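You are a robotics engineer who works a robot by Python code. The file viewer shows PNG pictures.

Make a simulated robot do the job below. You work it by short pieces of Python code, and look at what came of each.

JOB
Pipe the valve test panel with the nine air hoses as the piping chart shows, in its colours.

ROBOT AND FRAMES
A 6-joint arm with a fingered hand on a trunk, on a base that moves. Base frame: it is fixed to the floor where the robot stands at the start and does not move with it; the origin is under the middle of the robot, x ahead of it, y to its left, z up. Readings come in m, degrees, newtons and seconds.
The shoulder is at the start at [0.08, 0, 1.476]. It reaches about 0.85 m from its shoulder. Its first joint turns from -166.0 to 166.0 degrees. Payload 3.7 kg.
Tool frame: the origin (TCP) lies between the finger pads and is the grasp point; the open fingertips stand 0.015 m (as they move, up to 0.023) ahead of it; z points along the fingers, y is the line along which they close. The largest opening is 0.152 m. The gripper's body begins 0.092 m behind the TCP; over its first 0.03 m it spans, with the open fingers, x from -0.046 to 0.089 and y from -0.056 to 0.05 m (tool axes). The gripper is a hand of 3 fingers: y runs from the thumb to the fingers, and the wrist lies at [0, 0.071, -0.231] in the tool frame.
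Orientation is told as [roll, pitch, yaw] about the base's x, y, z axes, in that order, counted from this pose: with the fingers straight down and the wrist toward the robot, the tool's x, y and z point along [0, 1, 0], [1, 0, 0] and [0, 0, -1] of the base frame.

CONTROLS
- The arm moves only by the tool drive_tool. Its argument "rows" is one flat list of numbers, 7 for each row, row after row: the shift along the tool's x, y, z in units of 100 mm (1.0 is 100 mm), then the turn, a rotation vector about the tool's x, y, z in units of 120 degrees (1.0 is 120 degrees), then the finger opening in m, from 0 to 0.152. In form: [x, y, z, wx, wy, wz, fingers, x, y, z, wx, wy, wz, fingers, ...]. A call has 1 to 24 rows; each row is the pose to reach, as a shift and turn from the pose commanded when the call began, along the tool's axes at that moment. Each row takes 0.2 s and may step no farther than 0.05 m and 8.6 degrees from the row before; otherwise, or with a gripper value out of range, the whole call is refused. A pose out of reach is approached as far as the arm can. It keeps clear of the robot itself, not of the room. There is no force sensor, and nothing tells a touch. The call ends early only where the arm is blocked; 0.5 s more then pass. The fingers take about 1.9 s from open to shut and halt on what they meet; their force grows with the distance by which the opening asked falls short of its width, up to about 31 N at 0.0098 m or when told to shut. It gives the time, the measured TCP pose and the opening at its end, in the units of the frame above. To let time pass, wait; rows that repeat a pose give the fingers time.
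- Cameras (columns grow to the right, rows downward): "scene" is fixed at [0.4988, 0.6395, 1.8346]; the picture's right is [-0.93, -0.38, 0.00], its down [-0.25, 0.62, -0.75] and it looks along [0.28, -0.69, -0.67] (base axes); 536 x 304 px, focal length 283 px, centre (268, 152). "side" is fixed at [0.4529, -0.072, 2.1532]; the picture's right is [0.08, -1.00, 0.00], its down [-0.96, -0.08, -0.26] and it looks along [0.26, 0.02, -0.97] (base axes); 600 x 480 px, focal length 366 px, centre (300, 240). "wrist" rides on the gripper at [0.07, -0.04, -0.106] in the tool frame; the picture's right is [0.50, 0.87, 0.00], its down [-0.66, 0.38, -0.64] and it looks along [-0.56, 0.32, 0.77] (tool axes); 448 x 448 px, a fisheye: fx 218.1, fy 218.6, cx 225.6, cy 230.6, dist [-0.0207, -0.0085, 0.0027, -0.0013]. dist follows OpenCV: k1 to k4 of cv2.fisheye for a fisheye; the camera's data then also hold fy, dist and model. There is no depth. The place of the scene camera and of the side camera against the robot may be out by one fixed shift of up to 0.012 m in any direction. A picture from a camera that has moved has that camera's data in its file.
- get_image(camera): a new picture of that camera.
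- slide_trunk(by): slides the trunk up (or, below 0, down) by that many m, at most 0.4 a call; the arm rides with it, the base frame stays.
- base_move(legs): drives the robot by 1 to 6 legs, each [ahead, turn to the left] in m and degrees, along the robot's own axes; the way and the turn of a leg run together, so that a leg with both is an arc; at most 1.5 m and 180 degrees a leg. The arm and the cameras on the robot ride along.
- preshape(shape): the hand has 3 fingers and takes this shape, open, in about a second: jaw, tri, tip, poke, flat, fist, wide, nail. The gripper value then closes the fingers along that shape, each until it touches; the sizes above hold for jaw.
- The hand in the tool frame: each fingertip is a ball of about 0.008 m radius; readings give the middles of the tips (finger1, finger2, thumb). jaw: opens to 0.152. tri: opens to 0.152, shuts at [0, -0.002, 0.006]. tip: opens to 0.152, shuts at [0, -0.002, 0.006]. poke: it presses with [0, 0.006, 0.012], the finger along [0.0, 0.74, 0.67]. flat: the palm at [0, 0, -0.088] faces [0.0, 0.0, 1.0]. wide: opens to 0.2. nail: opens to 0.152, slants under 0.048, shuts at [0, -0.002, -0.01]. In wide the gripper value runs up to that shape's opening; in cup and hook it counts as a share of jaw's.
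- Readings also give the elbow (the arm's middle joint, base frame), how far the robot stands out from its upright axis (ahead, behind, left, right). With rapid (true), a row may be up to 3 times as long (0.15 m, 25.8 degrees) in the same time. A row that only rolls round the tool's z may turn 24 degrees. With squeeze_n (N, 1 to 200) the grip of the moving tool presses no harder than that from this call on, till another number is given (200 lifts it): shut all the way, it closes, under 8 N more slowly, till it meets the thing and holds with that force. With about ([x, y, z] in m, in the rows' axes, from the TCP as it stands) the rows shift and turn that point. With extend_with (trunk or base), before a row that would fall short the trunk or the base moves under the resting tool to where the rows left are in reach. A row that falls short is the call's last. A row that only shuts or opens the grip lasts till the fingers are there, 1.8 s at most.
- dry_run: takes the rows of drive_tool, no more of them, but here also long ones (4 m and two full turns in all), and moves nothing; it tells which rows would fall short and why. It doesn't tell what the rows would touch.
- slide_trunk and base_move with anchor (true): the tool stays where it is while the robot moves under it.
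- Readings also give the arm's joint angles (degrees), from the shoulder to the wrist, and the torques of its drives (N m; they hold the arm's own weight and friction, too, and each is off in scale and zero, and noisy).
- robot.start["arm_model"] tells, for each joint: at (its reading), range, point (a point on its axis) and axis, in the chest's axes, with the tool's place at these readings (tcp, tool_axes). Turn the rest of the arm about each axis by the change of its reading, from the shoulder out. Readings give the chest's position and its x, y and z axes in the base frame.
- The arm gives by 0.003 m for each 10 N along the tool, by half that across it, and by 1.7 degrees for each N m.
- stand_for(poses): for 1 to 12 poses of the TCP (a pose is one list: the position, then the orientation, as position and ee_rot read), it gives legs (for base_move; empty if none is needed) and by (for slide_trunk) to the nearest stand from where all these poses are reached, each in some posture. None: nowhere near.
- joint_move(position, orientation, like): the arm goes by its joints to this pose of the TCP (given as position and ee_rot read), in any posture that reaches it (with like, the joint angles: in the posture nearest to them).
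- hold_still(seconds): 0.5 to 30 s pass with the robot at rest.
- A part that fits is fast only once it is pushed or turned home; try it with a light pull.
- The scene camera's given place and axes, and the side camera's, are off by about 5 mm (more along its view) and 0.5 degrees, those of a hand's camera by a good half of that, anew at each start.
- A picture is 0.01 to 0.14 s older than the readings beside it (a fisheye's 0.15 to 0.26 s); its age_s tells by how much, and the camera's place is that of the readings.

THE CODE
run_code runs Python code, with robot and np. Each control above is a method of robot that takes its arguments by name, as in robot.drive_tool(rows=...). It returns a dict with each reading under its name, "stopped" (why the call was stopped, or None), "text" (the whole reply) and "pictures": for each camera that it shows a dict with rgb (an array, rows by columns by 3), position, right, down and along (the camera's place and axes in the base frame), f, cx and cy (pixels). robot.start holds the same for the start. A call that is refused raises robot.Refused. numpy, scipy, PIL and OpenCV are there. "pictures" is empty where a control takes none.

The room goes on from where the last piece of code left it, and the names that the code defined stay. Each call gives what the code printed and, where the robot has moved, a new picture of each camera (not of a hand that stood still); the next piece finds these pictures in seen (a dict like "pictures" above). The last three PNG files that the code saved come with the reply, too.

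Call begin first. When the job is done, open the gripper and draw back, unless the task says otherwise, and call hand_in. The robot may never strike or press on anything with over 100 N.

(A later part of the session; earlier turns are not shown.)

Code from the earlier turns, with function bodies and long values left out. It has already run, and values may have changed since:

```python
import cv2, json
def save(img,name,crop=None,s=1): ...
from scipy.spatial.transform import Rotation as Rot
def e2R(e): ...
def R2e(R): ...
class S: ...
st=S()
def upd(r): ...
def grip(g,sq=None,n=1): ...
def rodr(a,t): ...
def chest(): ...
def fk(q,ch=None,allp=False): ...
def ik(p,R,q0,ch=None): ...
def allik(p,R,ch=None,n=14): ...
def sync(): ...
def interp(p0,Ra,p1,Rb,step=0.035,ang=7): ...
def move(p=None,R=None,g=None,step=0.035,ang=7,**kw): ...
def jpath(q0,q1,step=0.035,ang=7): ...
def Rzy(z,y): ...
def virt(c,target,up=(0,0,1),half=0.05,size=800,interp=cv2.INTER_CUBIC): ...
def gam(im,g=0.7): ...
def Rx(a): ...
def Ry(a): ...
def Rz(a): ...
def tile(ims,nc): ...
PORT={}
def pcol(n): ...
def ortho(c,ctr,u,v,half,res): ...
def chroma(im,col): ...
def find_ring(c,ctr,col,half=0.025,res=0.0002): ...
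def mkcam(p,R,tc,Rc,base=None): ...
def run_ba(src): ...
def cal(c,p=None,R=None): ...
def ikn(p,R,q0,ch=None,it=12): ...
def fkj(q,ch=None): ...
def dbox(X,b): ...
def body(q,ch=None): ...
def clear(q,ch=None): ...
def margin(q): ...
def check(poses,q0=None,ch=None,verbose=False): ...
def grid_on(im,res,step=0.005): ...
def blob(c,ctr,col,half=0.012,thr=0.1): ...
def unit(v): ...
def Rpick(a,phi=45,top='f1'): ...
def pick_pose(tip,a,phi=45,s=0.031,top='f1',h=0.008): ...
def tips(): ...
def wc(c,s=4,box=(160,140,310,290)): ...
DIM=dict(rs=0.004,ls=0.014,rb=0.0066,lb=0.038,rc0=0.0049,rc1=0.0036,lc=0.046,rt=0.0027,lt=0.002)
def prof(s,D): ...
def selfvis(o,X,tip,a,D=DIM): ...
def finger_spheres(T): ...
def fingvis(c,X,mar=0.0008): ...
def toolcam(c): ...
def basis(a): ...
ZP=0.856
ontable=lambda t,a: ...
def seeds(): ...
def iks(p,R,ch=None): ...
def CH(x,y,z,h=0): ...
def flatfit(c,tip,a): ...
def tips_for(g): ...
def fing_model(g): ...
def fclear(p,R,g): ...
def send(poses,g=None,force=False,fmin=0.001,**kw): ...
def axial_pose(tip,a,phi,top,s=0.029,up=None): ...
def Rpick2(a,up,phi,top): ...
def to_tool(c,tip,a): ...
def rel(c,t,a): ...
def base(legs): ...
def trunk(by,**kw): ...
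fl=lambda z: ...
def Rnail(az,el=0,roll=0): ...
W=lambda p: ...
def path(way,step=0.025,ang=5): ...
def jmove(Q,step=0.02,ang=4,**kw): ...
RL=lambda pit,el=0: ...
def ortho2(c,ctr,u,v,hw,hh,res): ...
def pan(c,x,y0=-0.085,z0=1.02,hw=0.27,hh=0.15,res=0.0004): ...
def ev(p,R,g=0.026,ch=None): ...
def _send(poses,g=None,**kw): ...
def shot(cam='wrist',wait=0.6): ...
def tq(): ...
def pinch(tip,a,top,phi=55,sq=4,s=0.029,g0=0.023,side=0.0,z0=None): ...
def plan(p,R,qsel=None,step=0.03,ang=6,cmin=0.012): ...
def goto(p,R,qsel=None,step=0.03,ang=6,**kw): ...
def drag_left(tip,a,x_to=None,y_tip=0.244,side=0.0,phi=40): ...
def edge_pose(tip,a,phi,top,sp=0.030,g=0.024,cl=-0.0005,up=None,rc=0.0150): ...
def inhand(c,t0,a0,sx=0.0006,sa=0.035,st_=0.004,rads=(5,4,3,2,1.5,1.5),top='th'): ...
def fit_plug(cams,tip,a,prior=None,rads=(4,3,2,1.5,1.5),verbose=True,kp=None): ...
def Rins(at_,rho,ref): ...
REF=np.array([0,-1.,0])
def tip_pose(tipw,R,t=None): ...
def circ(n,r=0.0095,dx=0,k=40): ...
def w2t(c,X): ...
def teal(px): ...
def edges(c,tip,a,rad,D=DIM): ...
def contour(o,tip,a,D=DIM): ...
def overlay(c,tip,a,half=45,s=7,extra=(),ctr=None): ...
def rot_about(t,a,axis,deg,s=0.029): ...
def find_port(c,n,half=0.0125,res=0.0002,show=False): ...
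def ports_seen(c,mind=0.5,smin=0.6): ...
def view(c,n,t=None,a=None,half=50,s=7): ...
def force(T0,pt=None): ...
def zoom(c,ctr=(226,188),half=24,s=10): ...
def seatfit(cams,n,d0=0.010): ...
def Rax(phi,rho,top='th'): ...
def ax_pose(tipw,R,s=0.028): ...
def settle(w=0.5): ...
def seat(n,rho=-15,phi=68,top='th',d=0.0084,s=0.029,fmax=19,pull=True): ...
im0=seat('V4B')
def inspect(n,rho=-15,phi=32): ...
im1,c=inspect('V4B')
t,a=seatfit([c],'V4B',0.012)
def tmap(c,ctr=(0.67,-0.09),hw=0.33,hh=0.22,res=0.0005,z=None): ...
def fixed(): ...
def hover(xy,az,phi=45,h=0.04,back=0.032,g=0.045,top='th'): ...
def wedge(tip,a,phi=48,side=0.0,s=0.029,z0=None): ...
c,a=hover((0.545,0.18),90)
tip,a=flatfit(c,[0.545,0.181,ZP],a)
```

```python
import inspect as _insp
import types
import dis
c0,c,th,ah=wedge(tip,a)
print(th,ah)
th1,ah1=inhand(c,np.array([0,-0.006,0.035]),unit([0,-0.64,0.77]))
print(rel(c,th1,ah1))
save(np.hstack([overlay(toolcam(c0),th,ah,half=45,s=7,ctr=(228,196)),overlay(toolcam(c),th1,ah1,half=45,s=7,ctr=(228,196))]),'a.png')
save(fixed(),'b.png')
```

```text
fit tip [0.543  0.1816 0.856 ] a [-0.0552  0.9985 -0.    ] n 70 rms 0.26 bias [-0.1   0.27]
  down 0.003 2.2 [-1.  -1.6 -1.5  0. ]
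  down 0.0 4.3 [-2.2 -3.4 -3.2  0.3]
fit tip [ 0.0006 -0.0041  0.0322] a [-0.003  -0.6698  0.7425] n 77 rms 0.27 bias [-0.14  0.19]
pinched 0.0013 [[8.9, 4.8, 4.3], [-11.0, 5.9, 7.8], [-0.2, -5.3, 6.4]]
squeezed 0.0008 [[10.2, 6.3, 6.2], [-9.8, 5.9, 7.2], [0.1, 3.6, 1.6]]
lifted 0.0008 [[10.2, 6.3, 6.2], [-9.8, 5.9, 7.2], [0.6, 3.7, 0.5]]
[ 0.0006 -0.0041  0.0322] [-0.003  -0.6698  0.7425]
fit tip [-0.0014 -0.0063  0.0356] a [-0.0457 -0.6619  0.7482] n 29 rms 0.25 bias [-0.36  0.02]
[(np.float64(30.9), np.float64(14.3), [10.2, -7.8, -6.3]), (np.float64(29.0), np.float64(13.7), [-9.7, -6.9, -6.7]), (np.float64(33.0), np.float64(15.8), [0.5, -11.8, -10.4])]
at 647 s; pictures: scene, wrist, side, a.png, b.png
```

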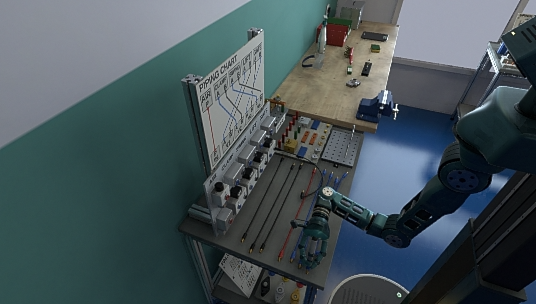

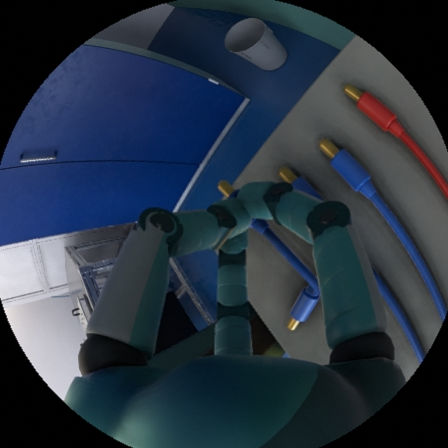

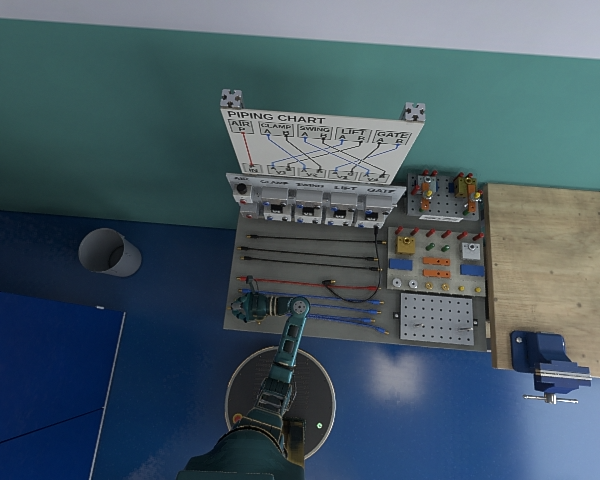

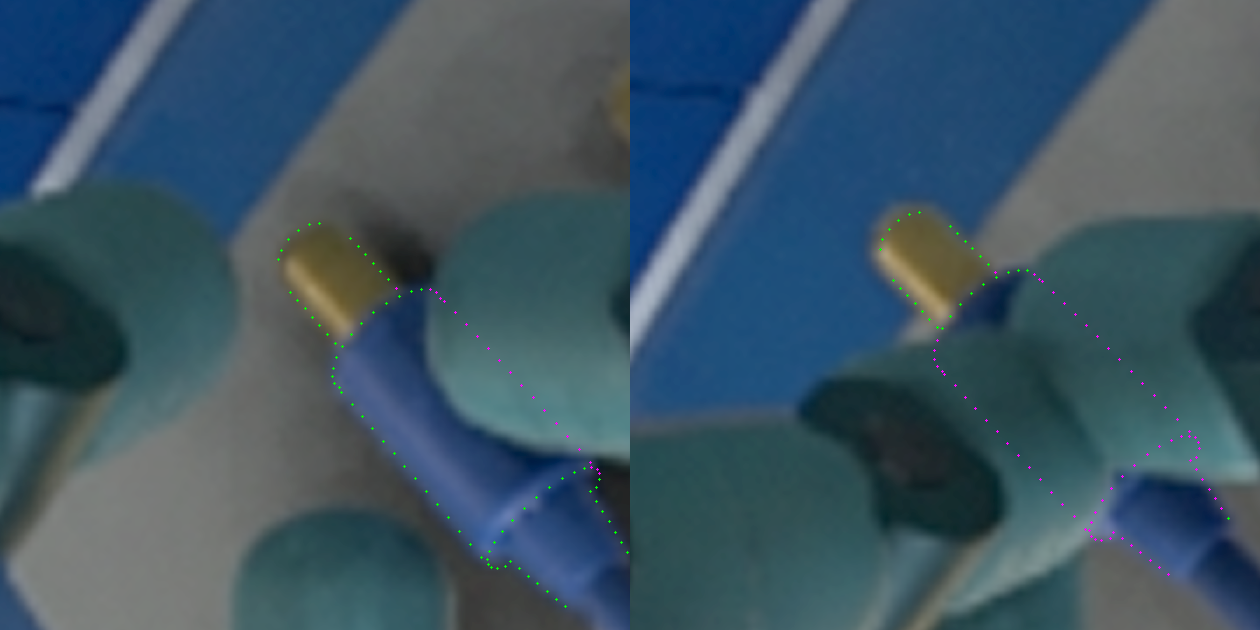

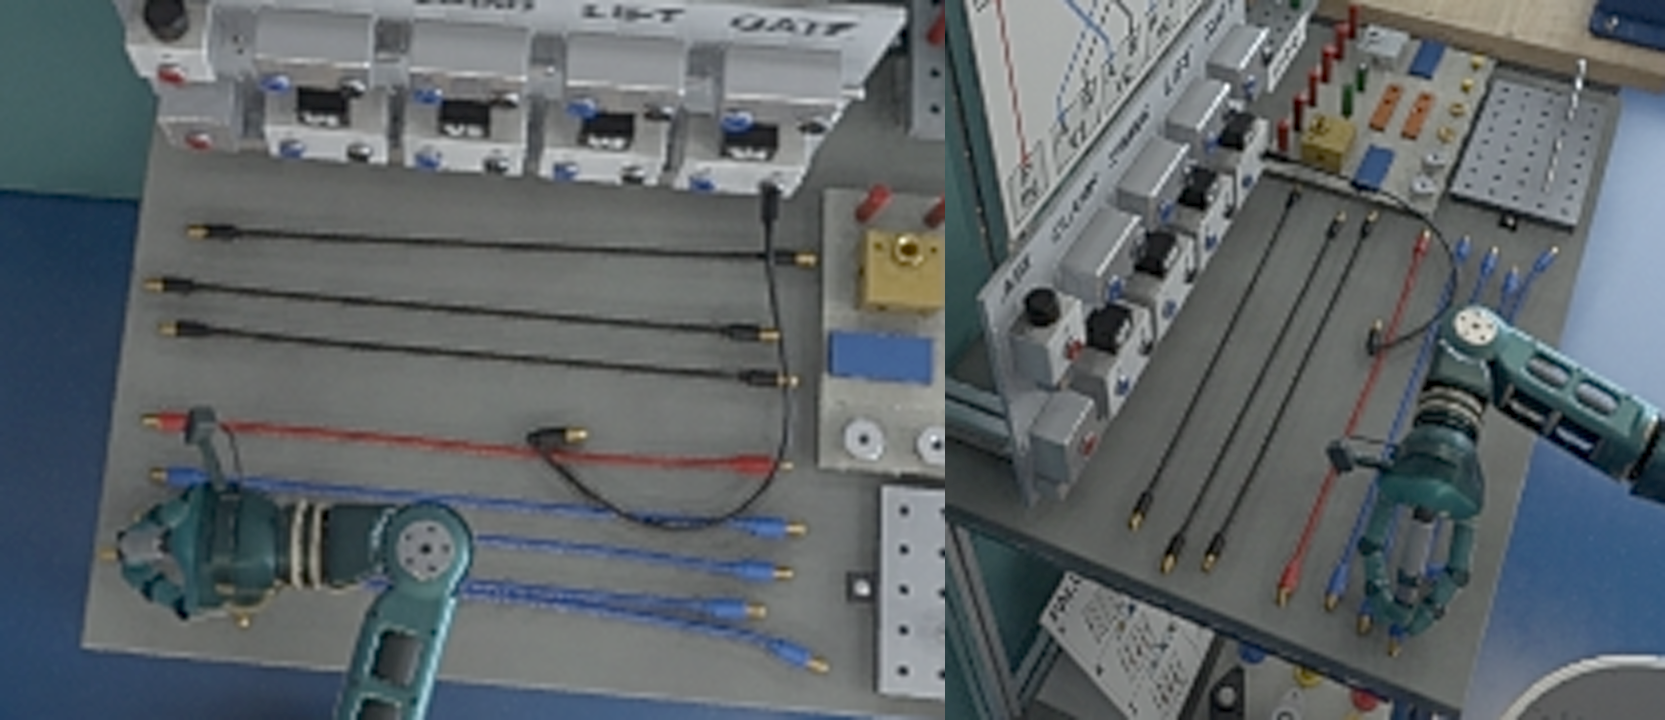

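```python
th,ah=th1,ah1
AH0=unit([0,-0.66,0.75]);TH0=np.array([0,-0.006,0.035])
def tpz(tipw,az,rho=0,el=0):
    R=Rz(az)@Ry(-el)@Rins(AH0,rho,REF);return np.array(tipw,float)-R@TH0,R
print(st.cp,st.q)
way=[tpz([0.56,0.13,0.98],90),tpz([0.60,0.08,1.08],80),tpz([0.66,0.03,1.16],55,-5),tpz([0.74,-0.05,1.16],25,-10),tpz([0.78,-0.20,1.08],5,-15),tpz([0.79,-0.2508,0.97],0,-15)]
for k in range(1,len(way)+1): print(check(path(way[:k])))
```

```text
[0.5444 0.1539 0.8957] [  12.2    4.2    0.    92.    89.5 -104.8   95.9]
{'ok': np.True_, 'margin': np.float64(6.0), 'clear': (np.float64(0.088), 'table'), 'jstep': np.float64(4.6), 'q': array([  21.1,   10. ,    0. ,  106.8,   98.4, -109. ,  118. ])}
{'ok': np.True_, 'margin': np.float64(6.0), 'clear': (np.float64(0.088), 'table'), 'jstep': np.float64(4.6), 'q': array([  28.2,   20.4,    0. ,  115.6,  102.1, -103.2,  137.3])}
{'ok': np.True_, 'margin': np.float64(6.0), 'clear': (np.float64(0.088), 'table'), 'jstep': np.float64(4.6), 'q': array([ 32.7,  26.3,   0. , 130.4,  86.8, -90.1, 151.8])}
{'ok': np.True_, 'margin': np.float64(6.0), 'clear': (np.float64(0.088), 'table'), 'jstep': np.float64(5.4), 'q': array([ 27.9,  24.3,   0. , 134.6,  53.7, -78.5, 153.1])}
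{'ok': np.True_, 'margin': np.float64(6.0), 'clear': (np.float64(0.088), 'table'), 'jstep': np.float64(5.4), 'q': array([ 34. ,  18.5,   0. , 117.9,  46.6, -58.3, 134.9])}
{'ok': np.True_, 'margin': np.float64(6.0), 'clear': (np.float64(0.088), 'table'), 'jstep': np.float64(5.8), 'q': array([ 36.7,  14.2,   0. ,  97.7,  61.2, -42. , 110.6])}
at 647 s; pictures: none, as the robot has not moved
```

```python
st.alpha=0.3
send(path(way[:3],0.02,4));c=shot();print(tips())
save(fixed(),'b.png')
th,ah=inhand(c,th,ah);save(overlay(toolcam(c),th,ah,half=45,s=7,ctr=(228,196)),'a.png')
```

```text
t 651.7 p [0.6421 0.0049 1.1787] dp(mm) [ 0.8 -1.3  0.2] da [-0.2  0.2 -0. ] q [ 32.7  26.5   0.  130.2  86.7 -90.4 151.7] w 0.0007
[[9.6, 5.5, 6.2], [-9.8, 5.9, 7.2], [0.6, 3.7, 0.5]]
fit tip [-0.0006 -0.0091  0.0329] a [-0.0095 -0.7517  0.6594] n 30 rms 0.26 bias [-0.51  0.  ]
at 652 s; pictures: scene, wrist, side, b.png, a.png
```

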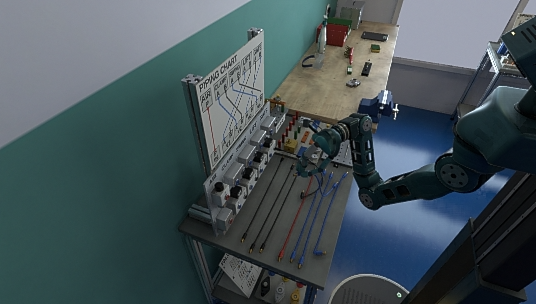

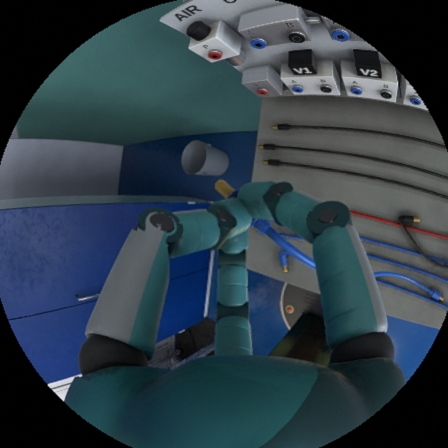

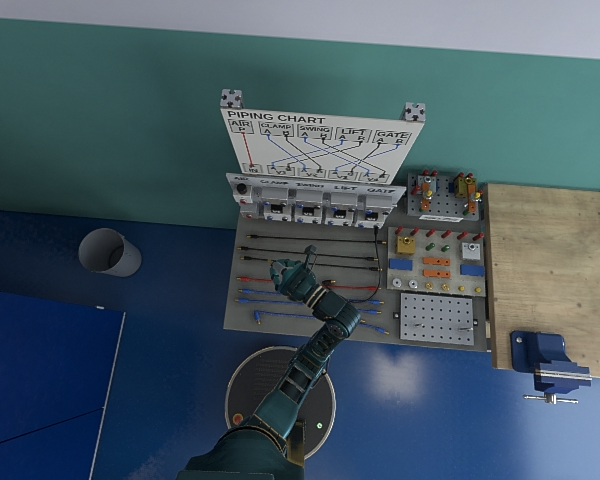

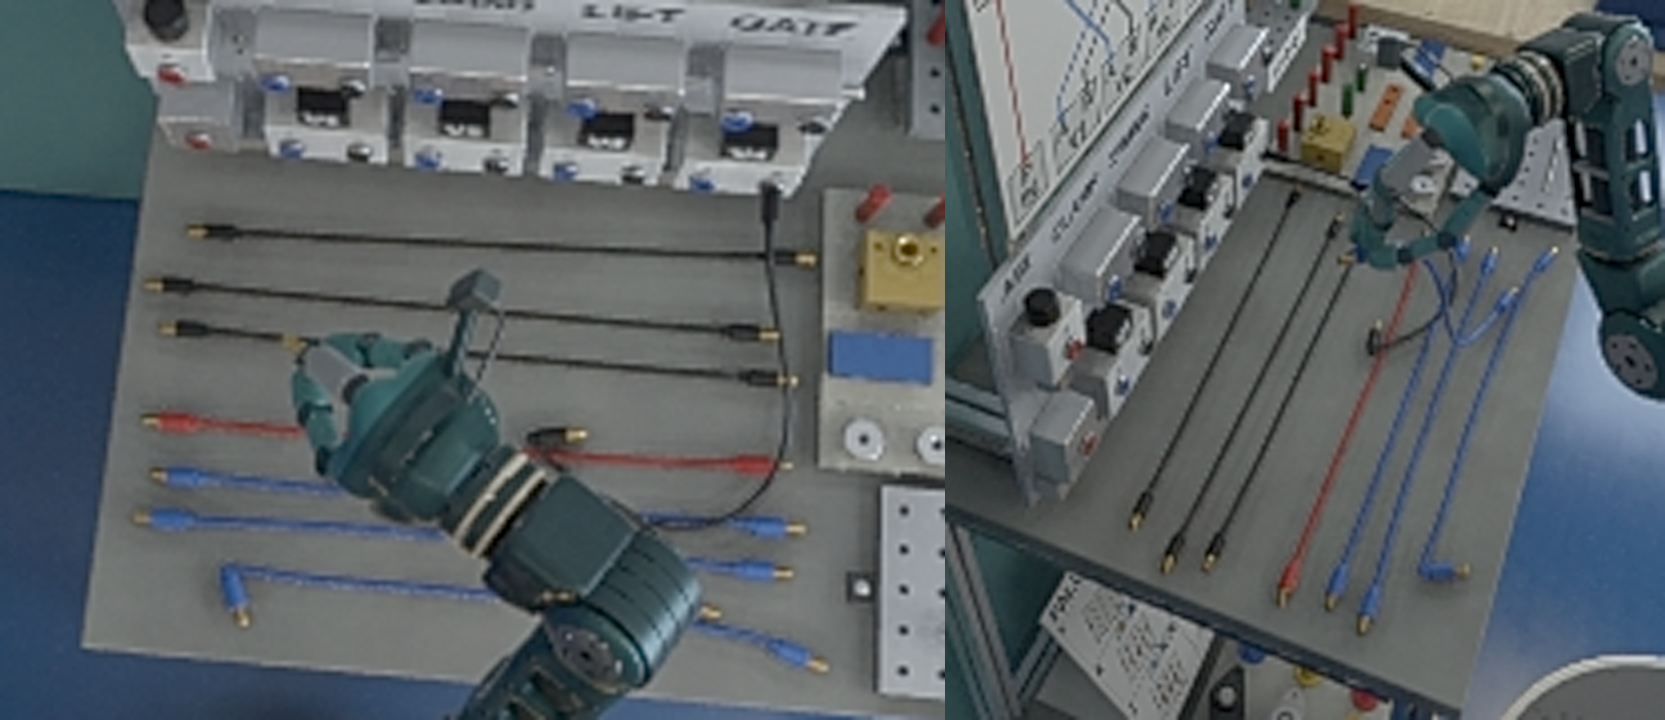

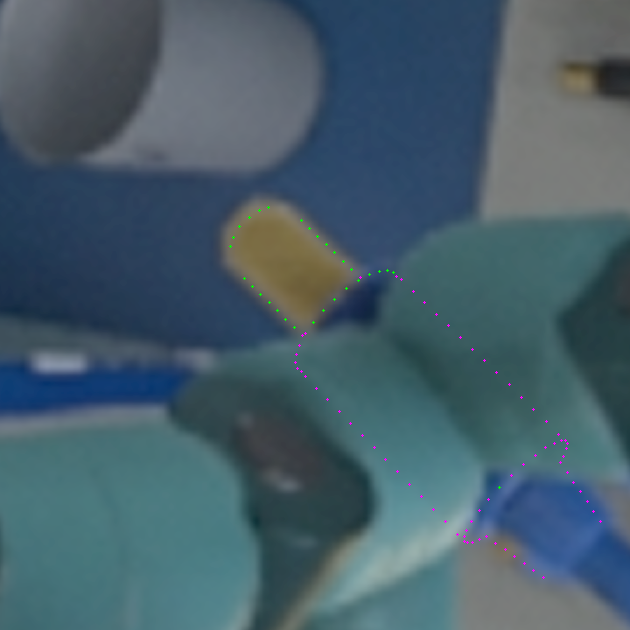

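```python
trunk(0.10)
w=[(p+[0,0,0.10],R) for p,R in way[3:4]]
send(path(w,0.02,4));save(fixed(),'a.png')
trunk(-0.10)
send(path(way[4:5],0.02,4));c=shot();save(fixed(),'b.png');print(tips())
```

```text
trunk [0.159, -0.0007, 1.4385] p [0.6408 0.0064 1.2771]
t 656.4 p [ 0.7114 -0.0608  1.2793] dp(mm) [ 0.2 -1.   1. ] da [-0.1 -0.1 -0.1] q [ 27.9  25.    0.  134.8  53.4 -78.9 153.7] w 0.0007
trunk [0.158, 0.0004, 1.3412] p [ 0.7116 -0.0613  1.1802]
t 661.5 p [ 0.748  -0.1973  1.0958] dp(mm) [-1.5  0.5 -2.2] da [ 0.1 -0.1  0.1] q [ 34.2  18.3   0.  117.6  47.2 -57.9 134.4] w 0.0007
[[9.6, 5.5, 6.2], [-9.8, 5.9, 7.2], [0.6, 3.7, 0.5]]
at 662 s; pictures: scene, wrist, side, a.png, b.png
```

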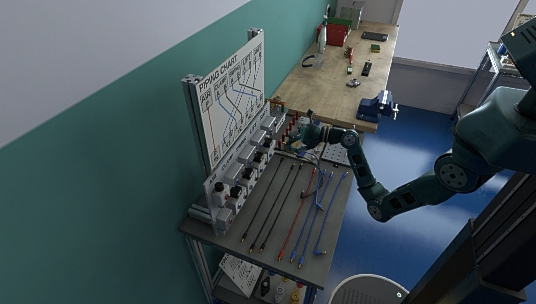

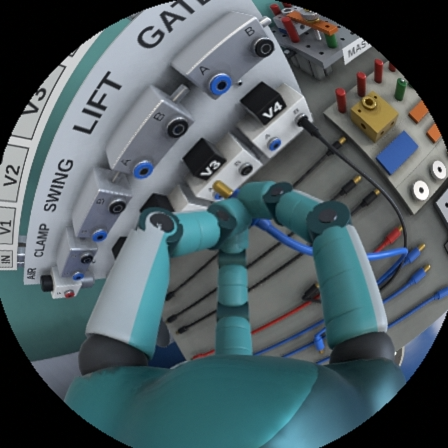

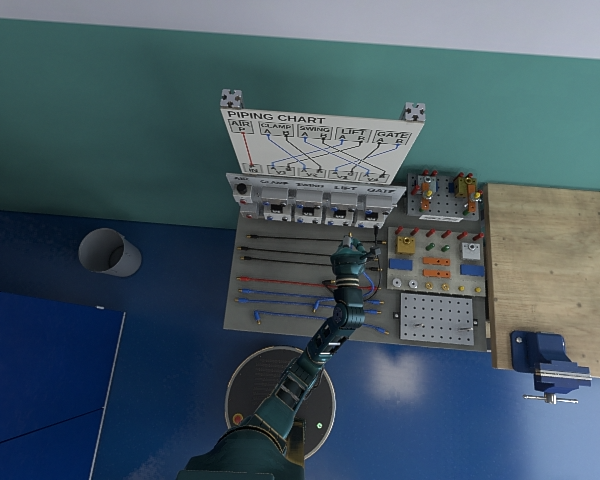

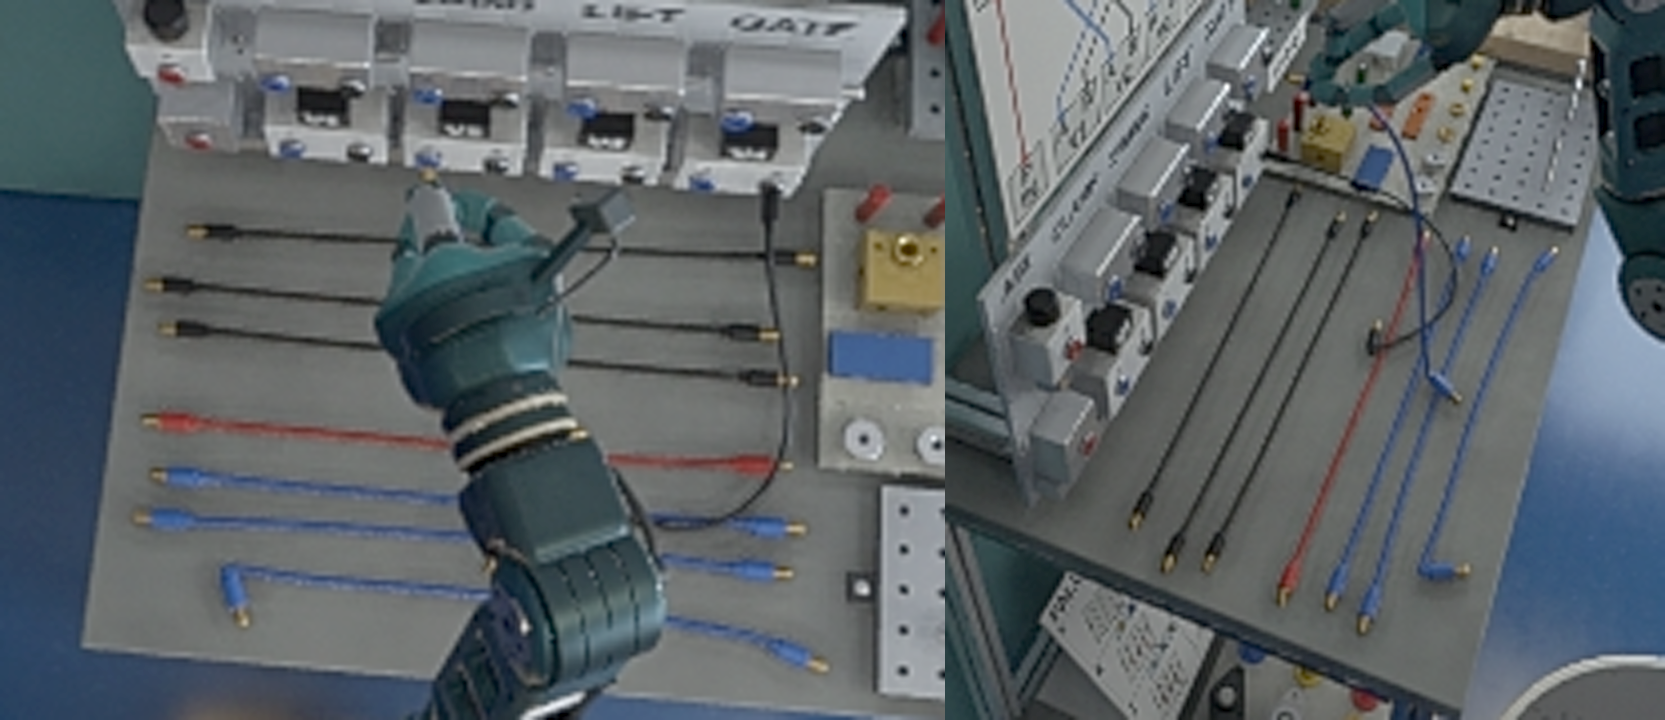

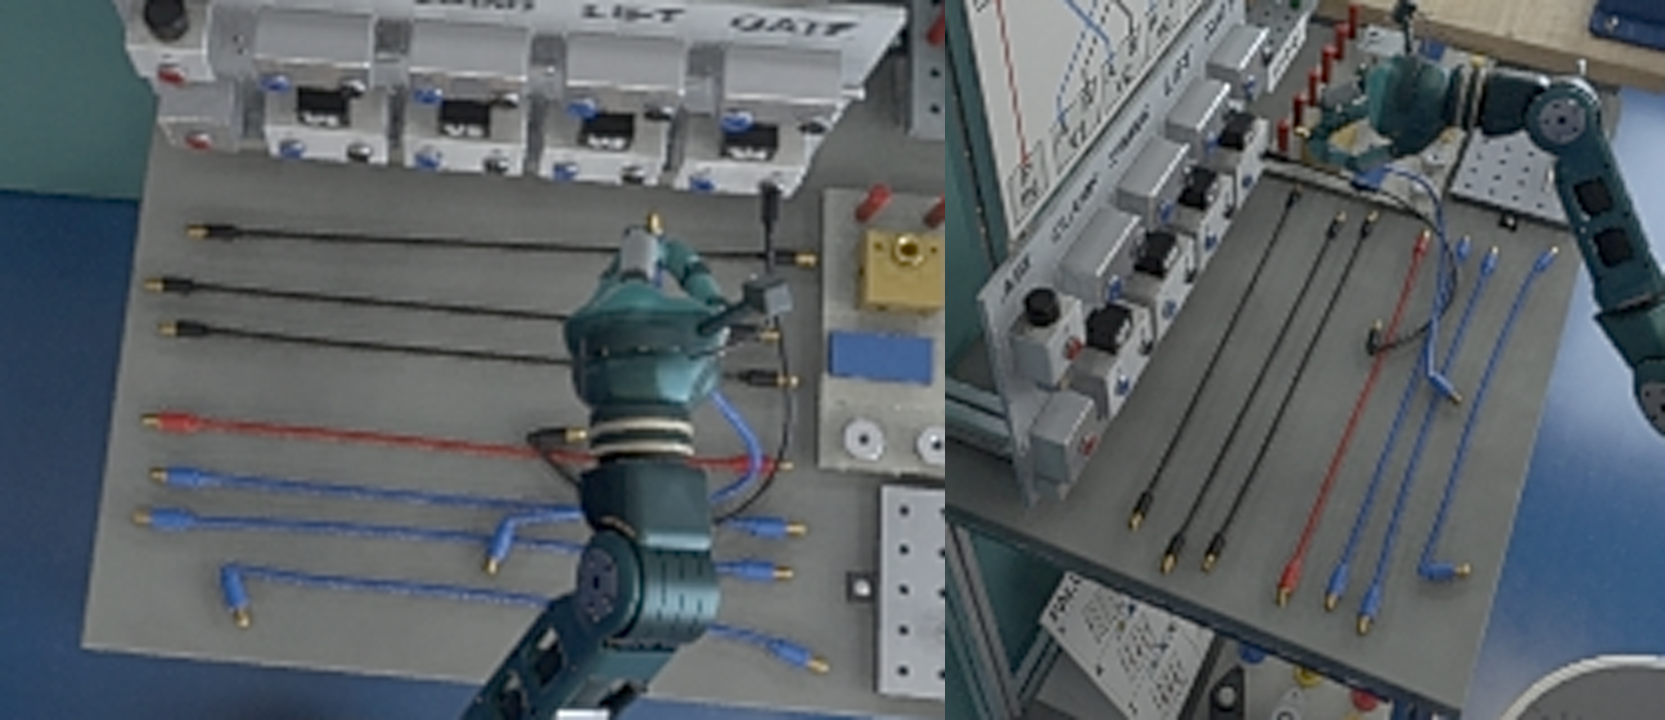

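```python
def approach(n,rho,dxs=(-0.04,-0.012),refit=True):
    global th,ah
    ims=[];st.alpha=0.3
    for dx in dxs:
        Ri=Rins(ah,rho,REF);move(tip_pose(PORT[n]+[dx,0,0],Ri),Ri,step=0.015,ang=4,quiet=True)
        c=shot()
        if refit: th,ah=inhand(c,th,ah)
        tw=c['p']+c['R']@th;aw=c['R']@ah;print(dx,'tip-port',((tw-PORT[n])*1000).round(1),'axis',aw.round(3),'port',find_port(c,n))
        ims.append(view(c,n))
    print('q',st.q,tips());return ims,c
ims,c=approach('V4A',-15)
save(np.hstack(ims),'a.png')
```

```text
fit tip [-0.0004 -0.012   0.0298] a [-0.0099 -0.8794  0.476 ] n 41 rms 0.25 bias [-0.24  0.01]
-0.04 tip-port [-39.3   1.5   3.3] axis [0.975 0.062 0.213] port (array([ 0.    , -0.0018, -0.002 ]), 0.8776329159736633, 0.9423375725746155)
fit tip [-0.     -0.0125  0.0289] a [ 0.0036 -0.8973  0.4414] n 43 rms 0.23 bias [-0.24  0.02]
-0.012 tip-port [-12.1   0.5   0.7] axis [ 0.999 -0.002  0.042] port (array([ 0.   , -0.   , -0.004]), 0.5651527643203735, 1.0)
q [ 26.6  28.2   0.   84.7  25.1 -47.3 138.2] [[10.3, 5.9, 5.3], [-9.8, 5.9, 7.2], [0.6, 3.7, 0.5]]
at 667 s; pictures: scene, wrist, side, a.png
```

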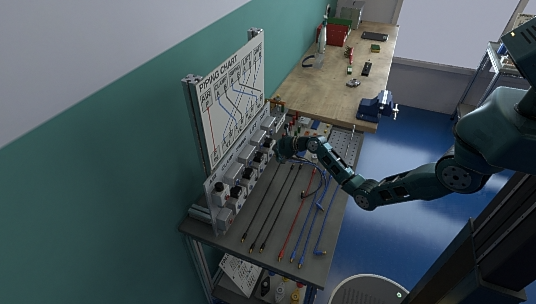

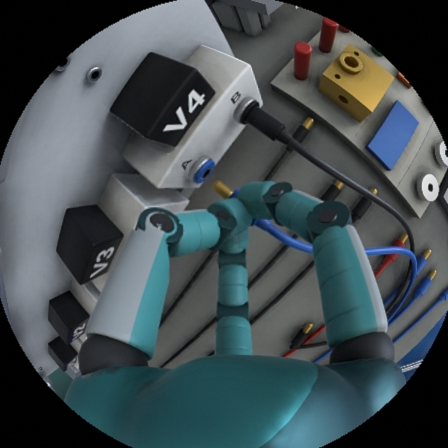

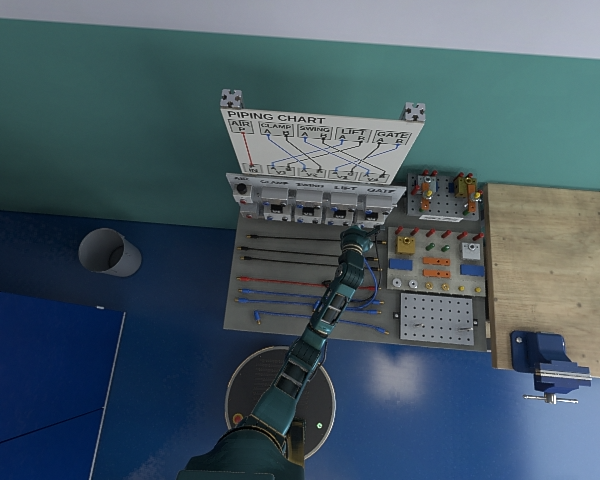

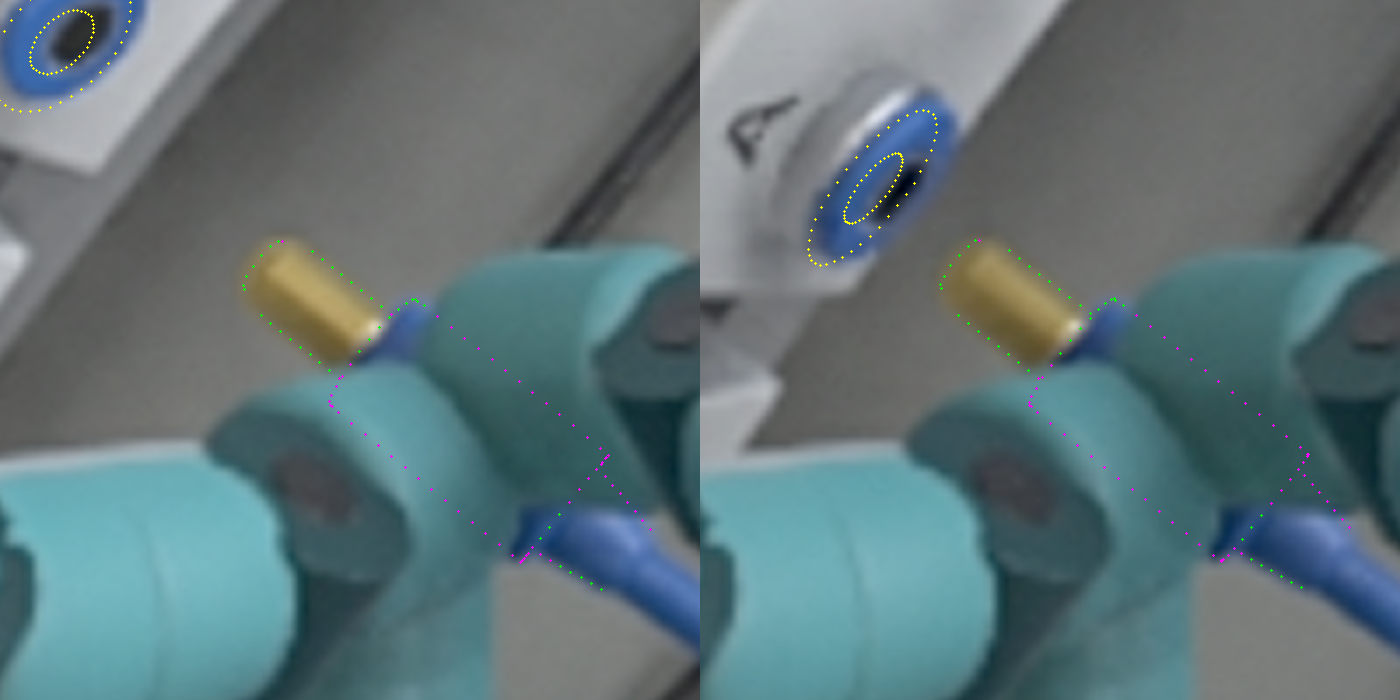

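```python
def port3d(cams,n,verbose=True):
    Aq=[];b=[]
    for c in cams:
        d,ncc,vis=find_port(c,n);o=np.array(c['position']);X=PORT[n]+d;v=unit(X-o);P=np.eye(3)-np.outer(v,v)
        if verbose: print('  ',(d*1000).round(1),round(ncc,2),round(vis,2),'view',v.round(2),'D',round(np.linalg.norm(X-o),3))
        if ncc>0.7: Aq.append(P);b.append(P@d)
    Aq=np.vstack(Aq+[np.eye(3)*0.05]);b=np.concatenate(b+[np.zeros(3)]);s=np.linalg.lstsq(Aq,b,rcond=None)[0]
    print(n,'offset',(s*1000).round(2),'res',((Aq@s-b)*1000).round(1));return s
Ri=Rins(ah,-15,REF);cs=[c]
for d in ([-0.025,0,0],[-0.05,0,0],[-0.09,0,-0.02],[-0.07,0.03,-0.02]):
    move(tip_pose(PORT['V4A']+d,Ri),Ri,step=0.02,quiet=True);cs.append(shot())
port3d(cs,'V4A')
for n in ('V3B','GAB','GAA'):
    try: port3d(cs,n)
    except Exception as e: print(n,e)
save(tile([gam(ortho(k,PORT['V4A'],[0,-1,0],[0,0,-1],0.02,0.0001)) for k in cs],5),'a.png')
```

```text
[ 0. -0. -4.] 0.57 1.0 view [ 0.32  0.16 -0.93] D 0.157
   [ 0.   0.4 -2.4] 0.73 0.97 view [ 0.36  0.18 -0.91] D 0.158
   [ 0.  -0.  -3.4] 0.83 0.89 view [ 0.49  0.16 -0.86] D 0.17
   [ 0.   0.4 -0.8] 0.78 0.89 view [ 0.69  0.17 -0.7 ] D 0.177
   [ 0.  -0.6 -1.2] 0.88 0.92 view [ 0.64 -0.01 -0.77] D 0.16
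V4A offset [-1.74 -0.4   0.82] res [-0.4 -0.1 -0.2  0.5  0.3  0.3 -0.  -0.4 -0.1 -0.   0.2 -0.  -0.1 -0.   0. ]
   [ 0. -4.  3.] 0.22 0.85 view [ 0.31  0.44 -0.84] D 0.166
   [ 0.  -3.4  4. ] 0.44 0.85 view [ 0.34  0.46 -0.82] D 0.169
   [ 0.   0.8 -3.2] 0.6 1.0 view [ 0.44  0.44 -0.78] D 0.187
   [ 0.   0.6 -1.2] 0.89 0.83 view [ 0.63  0.43 -0.64] D 0.193
   [ 0.  -0.4 -1. ] 0.78 0.97 view [ 0.61  0.3  -0.73] D 0.168
V3B offset [-2.36 -1.3   1.5 ] res [ 0.2 -0.2  0.1 -0.2  0.2 -0.1 -0.1 -0.1  0.1]
   [ 0.  12.4 12.4] 0.0 0.26 view [ 0.94 -0.28  0.18] D 0.054
   [ 0.  -3.6 -2.2] 0.0 1.0 view [ 0.9  -0.43 -0.07] D 0.063
   [0.  4.  1.2] 0.07 1.0 view [ 0.97 -0.23 -0.02] D 0.085
   [ 0.  -4.  -0.6] 0.22 0.83 view [ 0.97 -0.21  0.13] D 0.126
   [ 0.  12.4 12.4] 0.0 0.26 view [ 0.9  -0.36  0.26] D 0.114
GAB offset [0. 0. 0.] res [0. 0. 0.]
   [ 0.  3. -4.] 0.05 0.99 view [ 0.87  0.48 -0.11] D 0.058
   [ 0.  -1.8 -0. ] 0.0 1.0 view [ 0.91  0.42 -0.04] D 0.063
   [0. 4. 3.] 0.0 1.0 view [0.93 0.36 0.  ] D 0.089
   [ 0.  12.4 12.4] 0.0 0.26 view [0.92 0.31 0.22] D 0.132
   [ 0.   2.2 -3.6] 0.0 1.0 view [0.99 0.01 0.14] D 0.103
GAA offset [0. 0. 0.] res [0. 0. 0.]
at 673 s; pictures: scene, wrist, side, a.png
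```

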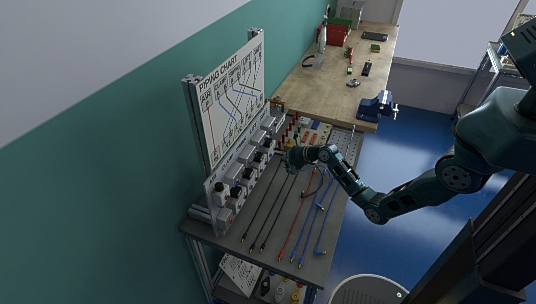

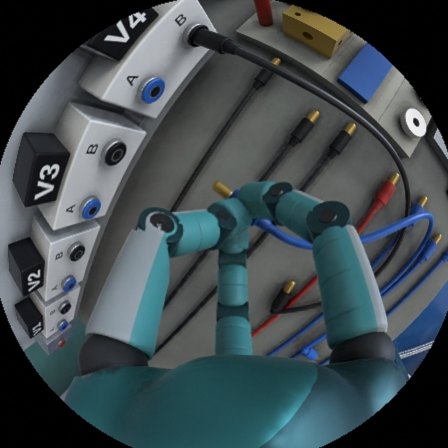

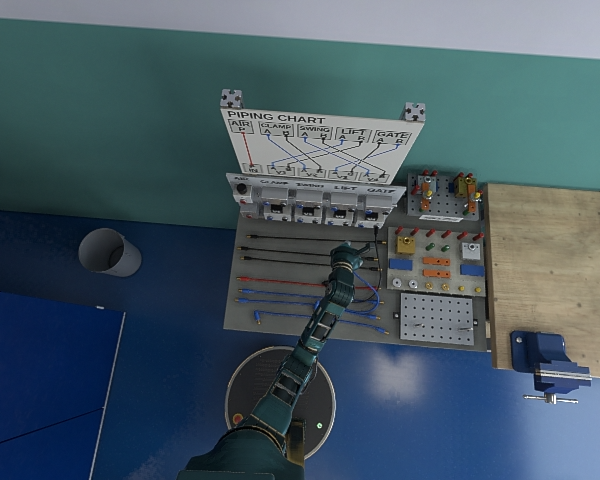

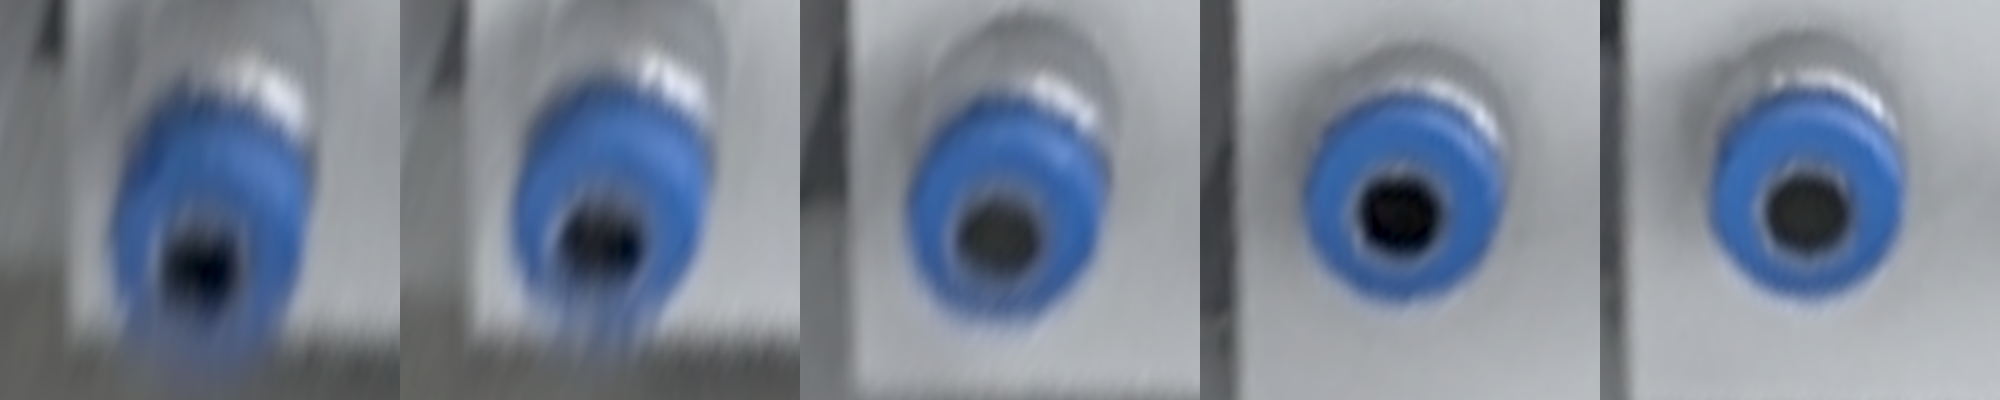

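```python
def pushin(n,rho,off=(0,0,0),x0=-0.005,xmax=0.016,fmax=9.5):
    Ri=Rins(ah,rho,REF);p=tip_pose(PORT[n]+off,Ri);st.alpha=0.3
    move(p+[x0,0,0],Ri,quiet=True,force=True);move(p+[x0,0,0],Ri,quiet=True,force=True);settle();st.alpha=0
    c0=shot(wait=0);T0=tq();d0=st.p-st.cp;log=[]
    for dx in np.arange(x0+0.003,xmax+1e-4,0.002):
        move(p+[dx,0,0],Ri,quiet=True,force=True);settle();F=force(T0);x=(st.p-p)[0]-d0[0];log.append((round(dx*1000),round(x*1000,1),F.round(1).tolist()))
        if -F[0]>fmax or (x<0.002 and -F[0]>5.5): break
    c1=shot(wait=0)
    for l in log: print(l)
    return c0,c1,p,x
ims,c=approach('V4A',-15,(-0.03,-0.010))
c0,c1,pI,x=pushin('V4A',-15,(0,0,0.0005))
save(np.hstack([view(c0,'V4A'),view(c1,'V4A')]),'a.png');print(tips())
```

```text
fit tip [-0.0001 -0.0126  0.0287] a [-0.0041 -0.8987  0.4386] n 43 rms 0.27 bias [-0.24  0.12]
-0.03 tip-port [-29.8   0.1  -0.2] axis [1.    0.009 0.002] port (array([ 0.    , -0.    , -0.0034]), 0.8361067175865173, 1.0)
fit tip [ 0.     -0.0128  0.0283] a [ 0.005  -0.9083  0.4183] n 43 rms 0.25 bias [-0.25  0.02]
-0.01 tip-port [-9.9  0.9  0.4] axis [1.    0.002 0.022] port (array([ 0.    , -0.0008, -0.0014]), 0.5952693223953247, 1.0)
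q [ 26.4  30.4   0.   82.9  23.5 -50.3 139.9] [[10.3, 5.9, 5.3], [-9.8, 5.9, 7.2], [0.6, 3.7, 0.5]]
(-2, np.float64(-2.5), [-0.1, -0.1, -0.1])
(0, np.float64(-1.6), [-1.2, -0.2, -0.9])
(2, np.float64(1.2), [-0.3, 0.2, -0.1])
(4, np.float64(0.5), [-3.3, 1.4, -0.1])
(6, np.float64(3.2), [-5.3, 1.3, -0.3])
(8, np.float64(1.7), [-7.3, 1.0, -0.4])
[[10.3, 5.9, 5.3], [-9.8, 5.9, 7.2], [-0.3, 4.4, 0.1]]
at 686 s; pictures: scene, wrist, side, a.png
```

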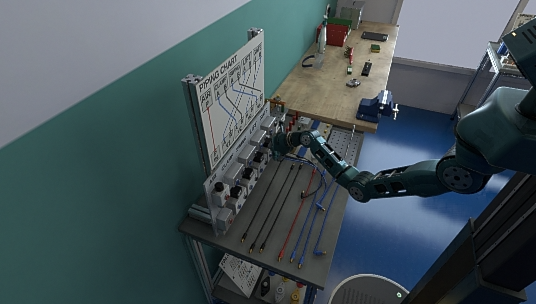

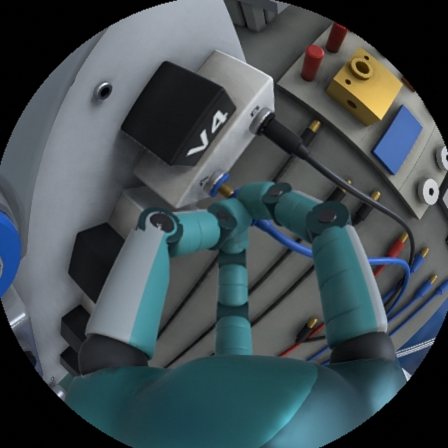

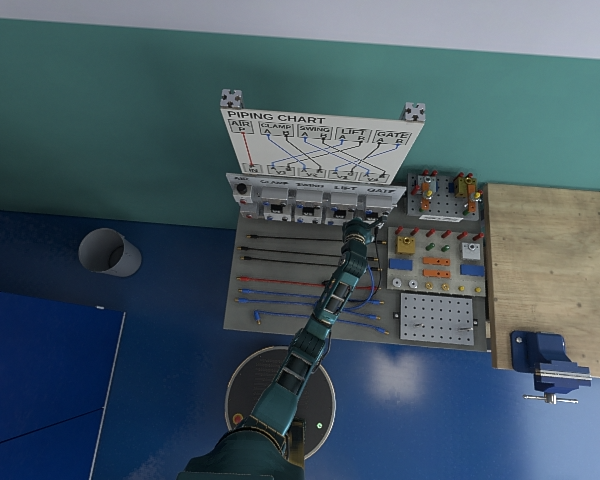

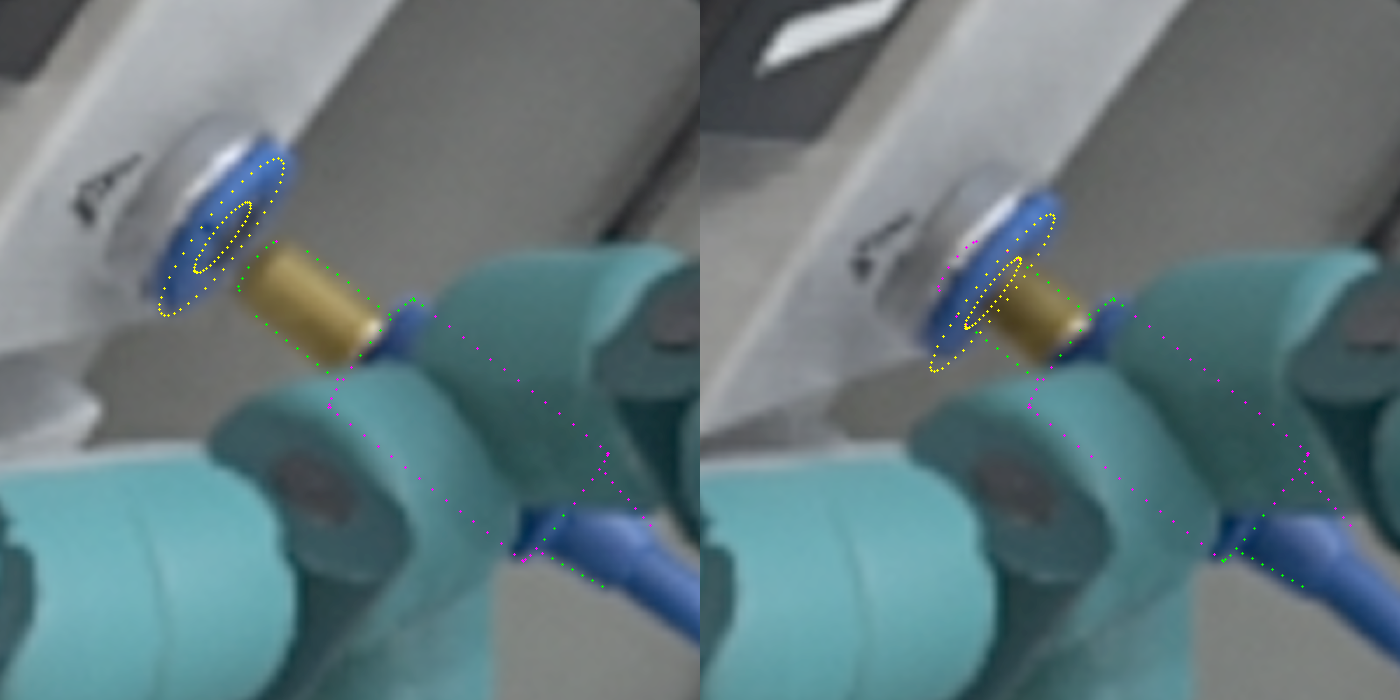

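```python
print(clear(st.q),c1['position'],fclear(st.cp,st.cR,0.013))
print(st.cR)
```

```text
(np.float64(0.00859911139142443), 'cGAB') [ 0.8246 -0.2803  1.088 ] (-0.003601563275401556, 'sol')
[[ 0.005  -0.9083  0.4183]
 [-0.9686 -0.1083 -0.2236]
 [ 0.2484 -0.4041 -0.8803]]
at 686 s; pictures: none, as the robot has not moved
```

```python
def repitch(deg,s=0.029):
    global th,ah
    piv=st.cp+st.cR@(th-ah*s);ax=st.cR@np.array([1.,0,0])
    ps=[]
    for k in range(1,int(abs(deg)/2.5)+2):
        d=deg*k/(int(abs(deg)/2.5)+1);Rr=Rot.from_rotvec(ax*np.radians(d)).as_matrix();ps.append((piv+Rr@(st.cp-piv),Rr@st.cR))
    th,ah=rot_about(th,ah,[1,0,0],-deg,s);send(ps,quiet=True,force=True)
T0=tq()
move(pI+[0.006,0,0],quiet=True,force=True)
print(rot_about(th,ah,[1,0,0],-15))
repitch(15);settle();c=shot();print(st.p-st.cp,tips(),fclear(st.cp,st.cR,0.013),clear(st.q),st.q)
save(view(c,'V4A'),'a.png');save(fixed(),'b.png')
```

```text
(array([ 0.    , -0.0087,  0.0347]), array([ 0.005 , -0.7691,  0.6392]))
[-0.0016  0.0003  0.0001] [[10.3, 5.9, 5.3], [-9.8, 5.9, 7.2], [-0.3, 4.4, 0.1]] (0.008645558950603446, 'low') (np.float64(0.04280770037417782), 'cGAB') [ 29.7  25.8   0.   82.   45.9 -38.5 121.6]
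at 689 s; pictures: scene, wrist, side, a.png, b.png
```

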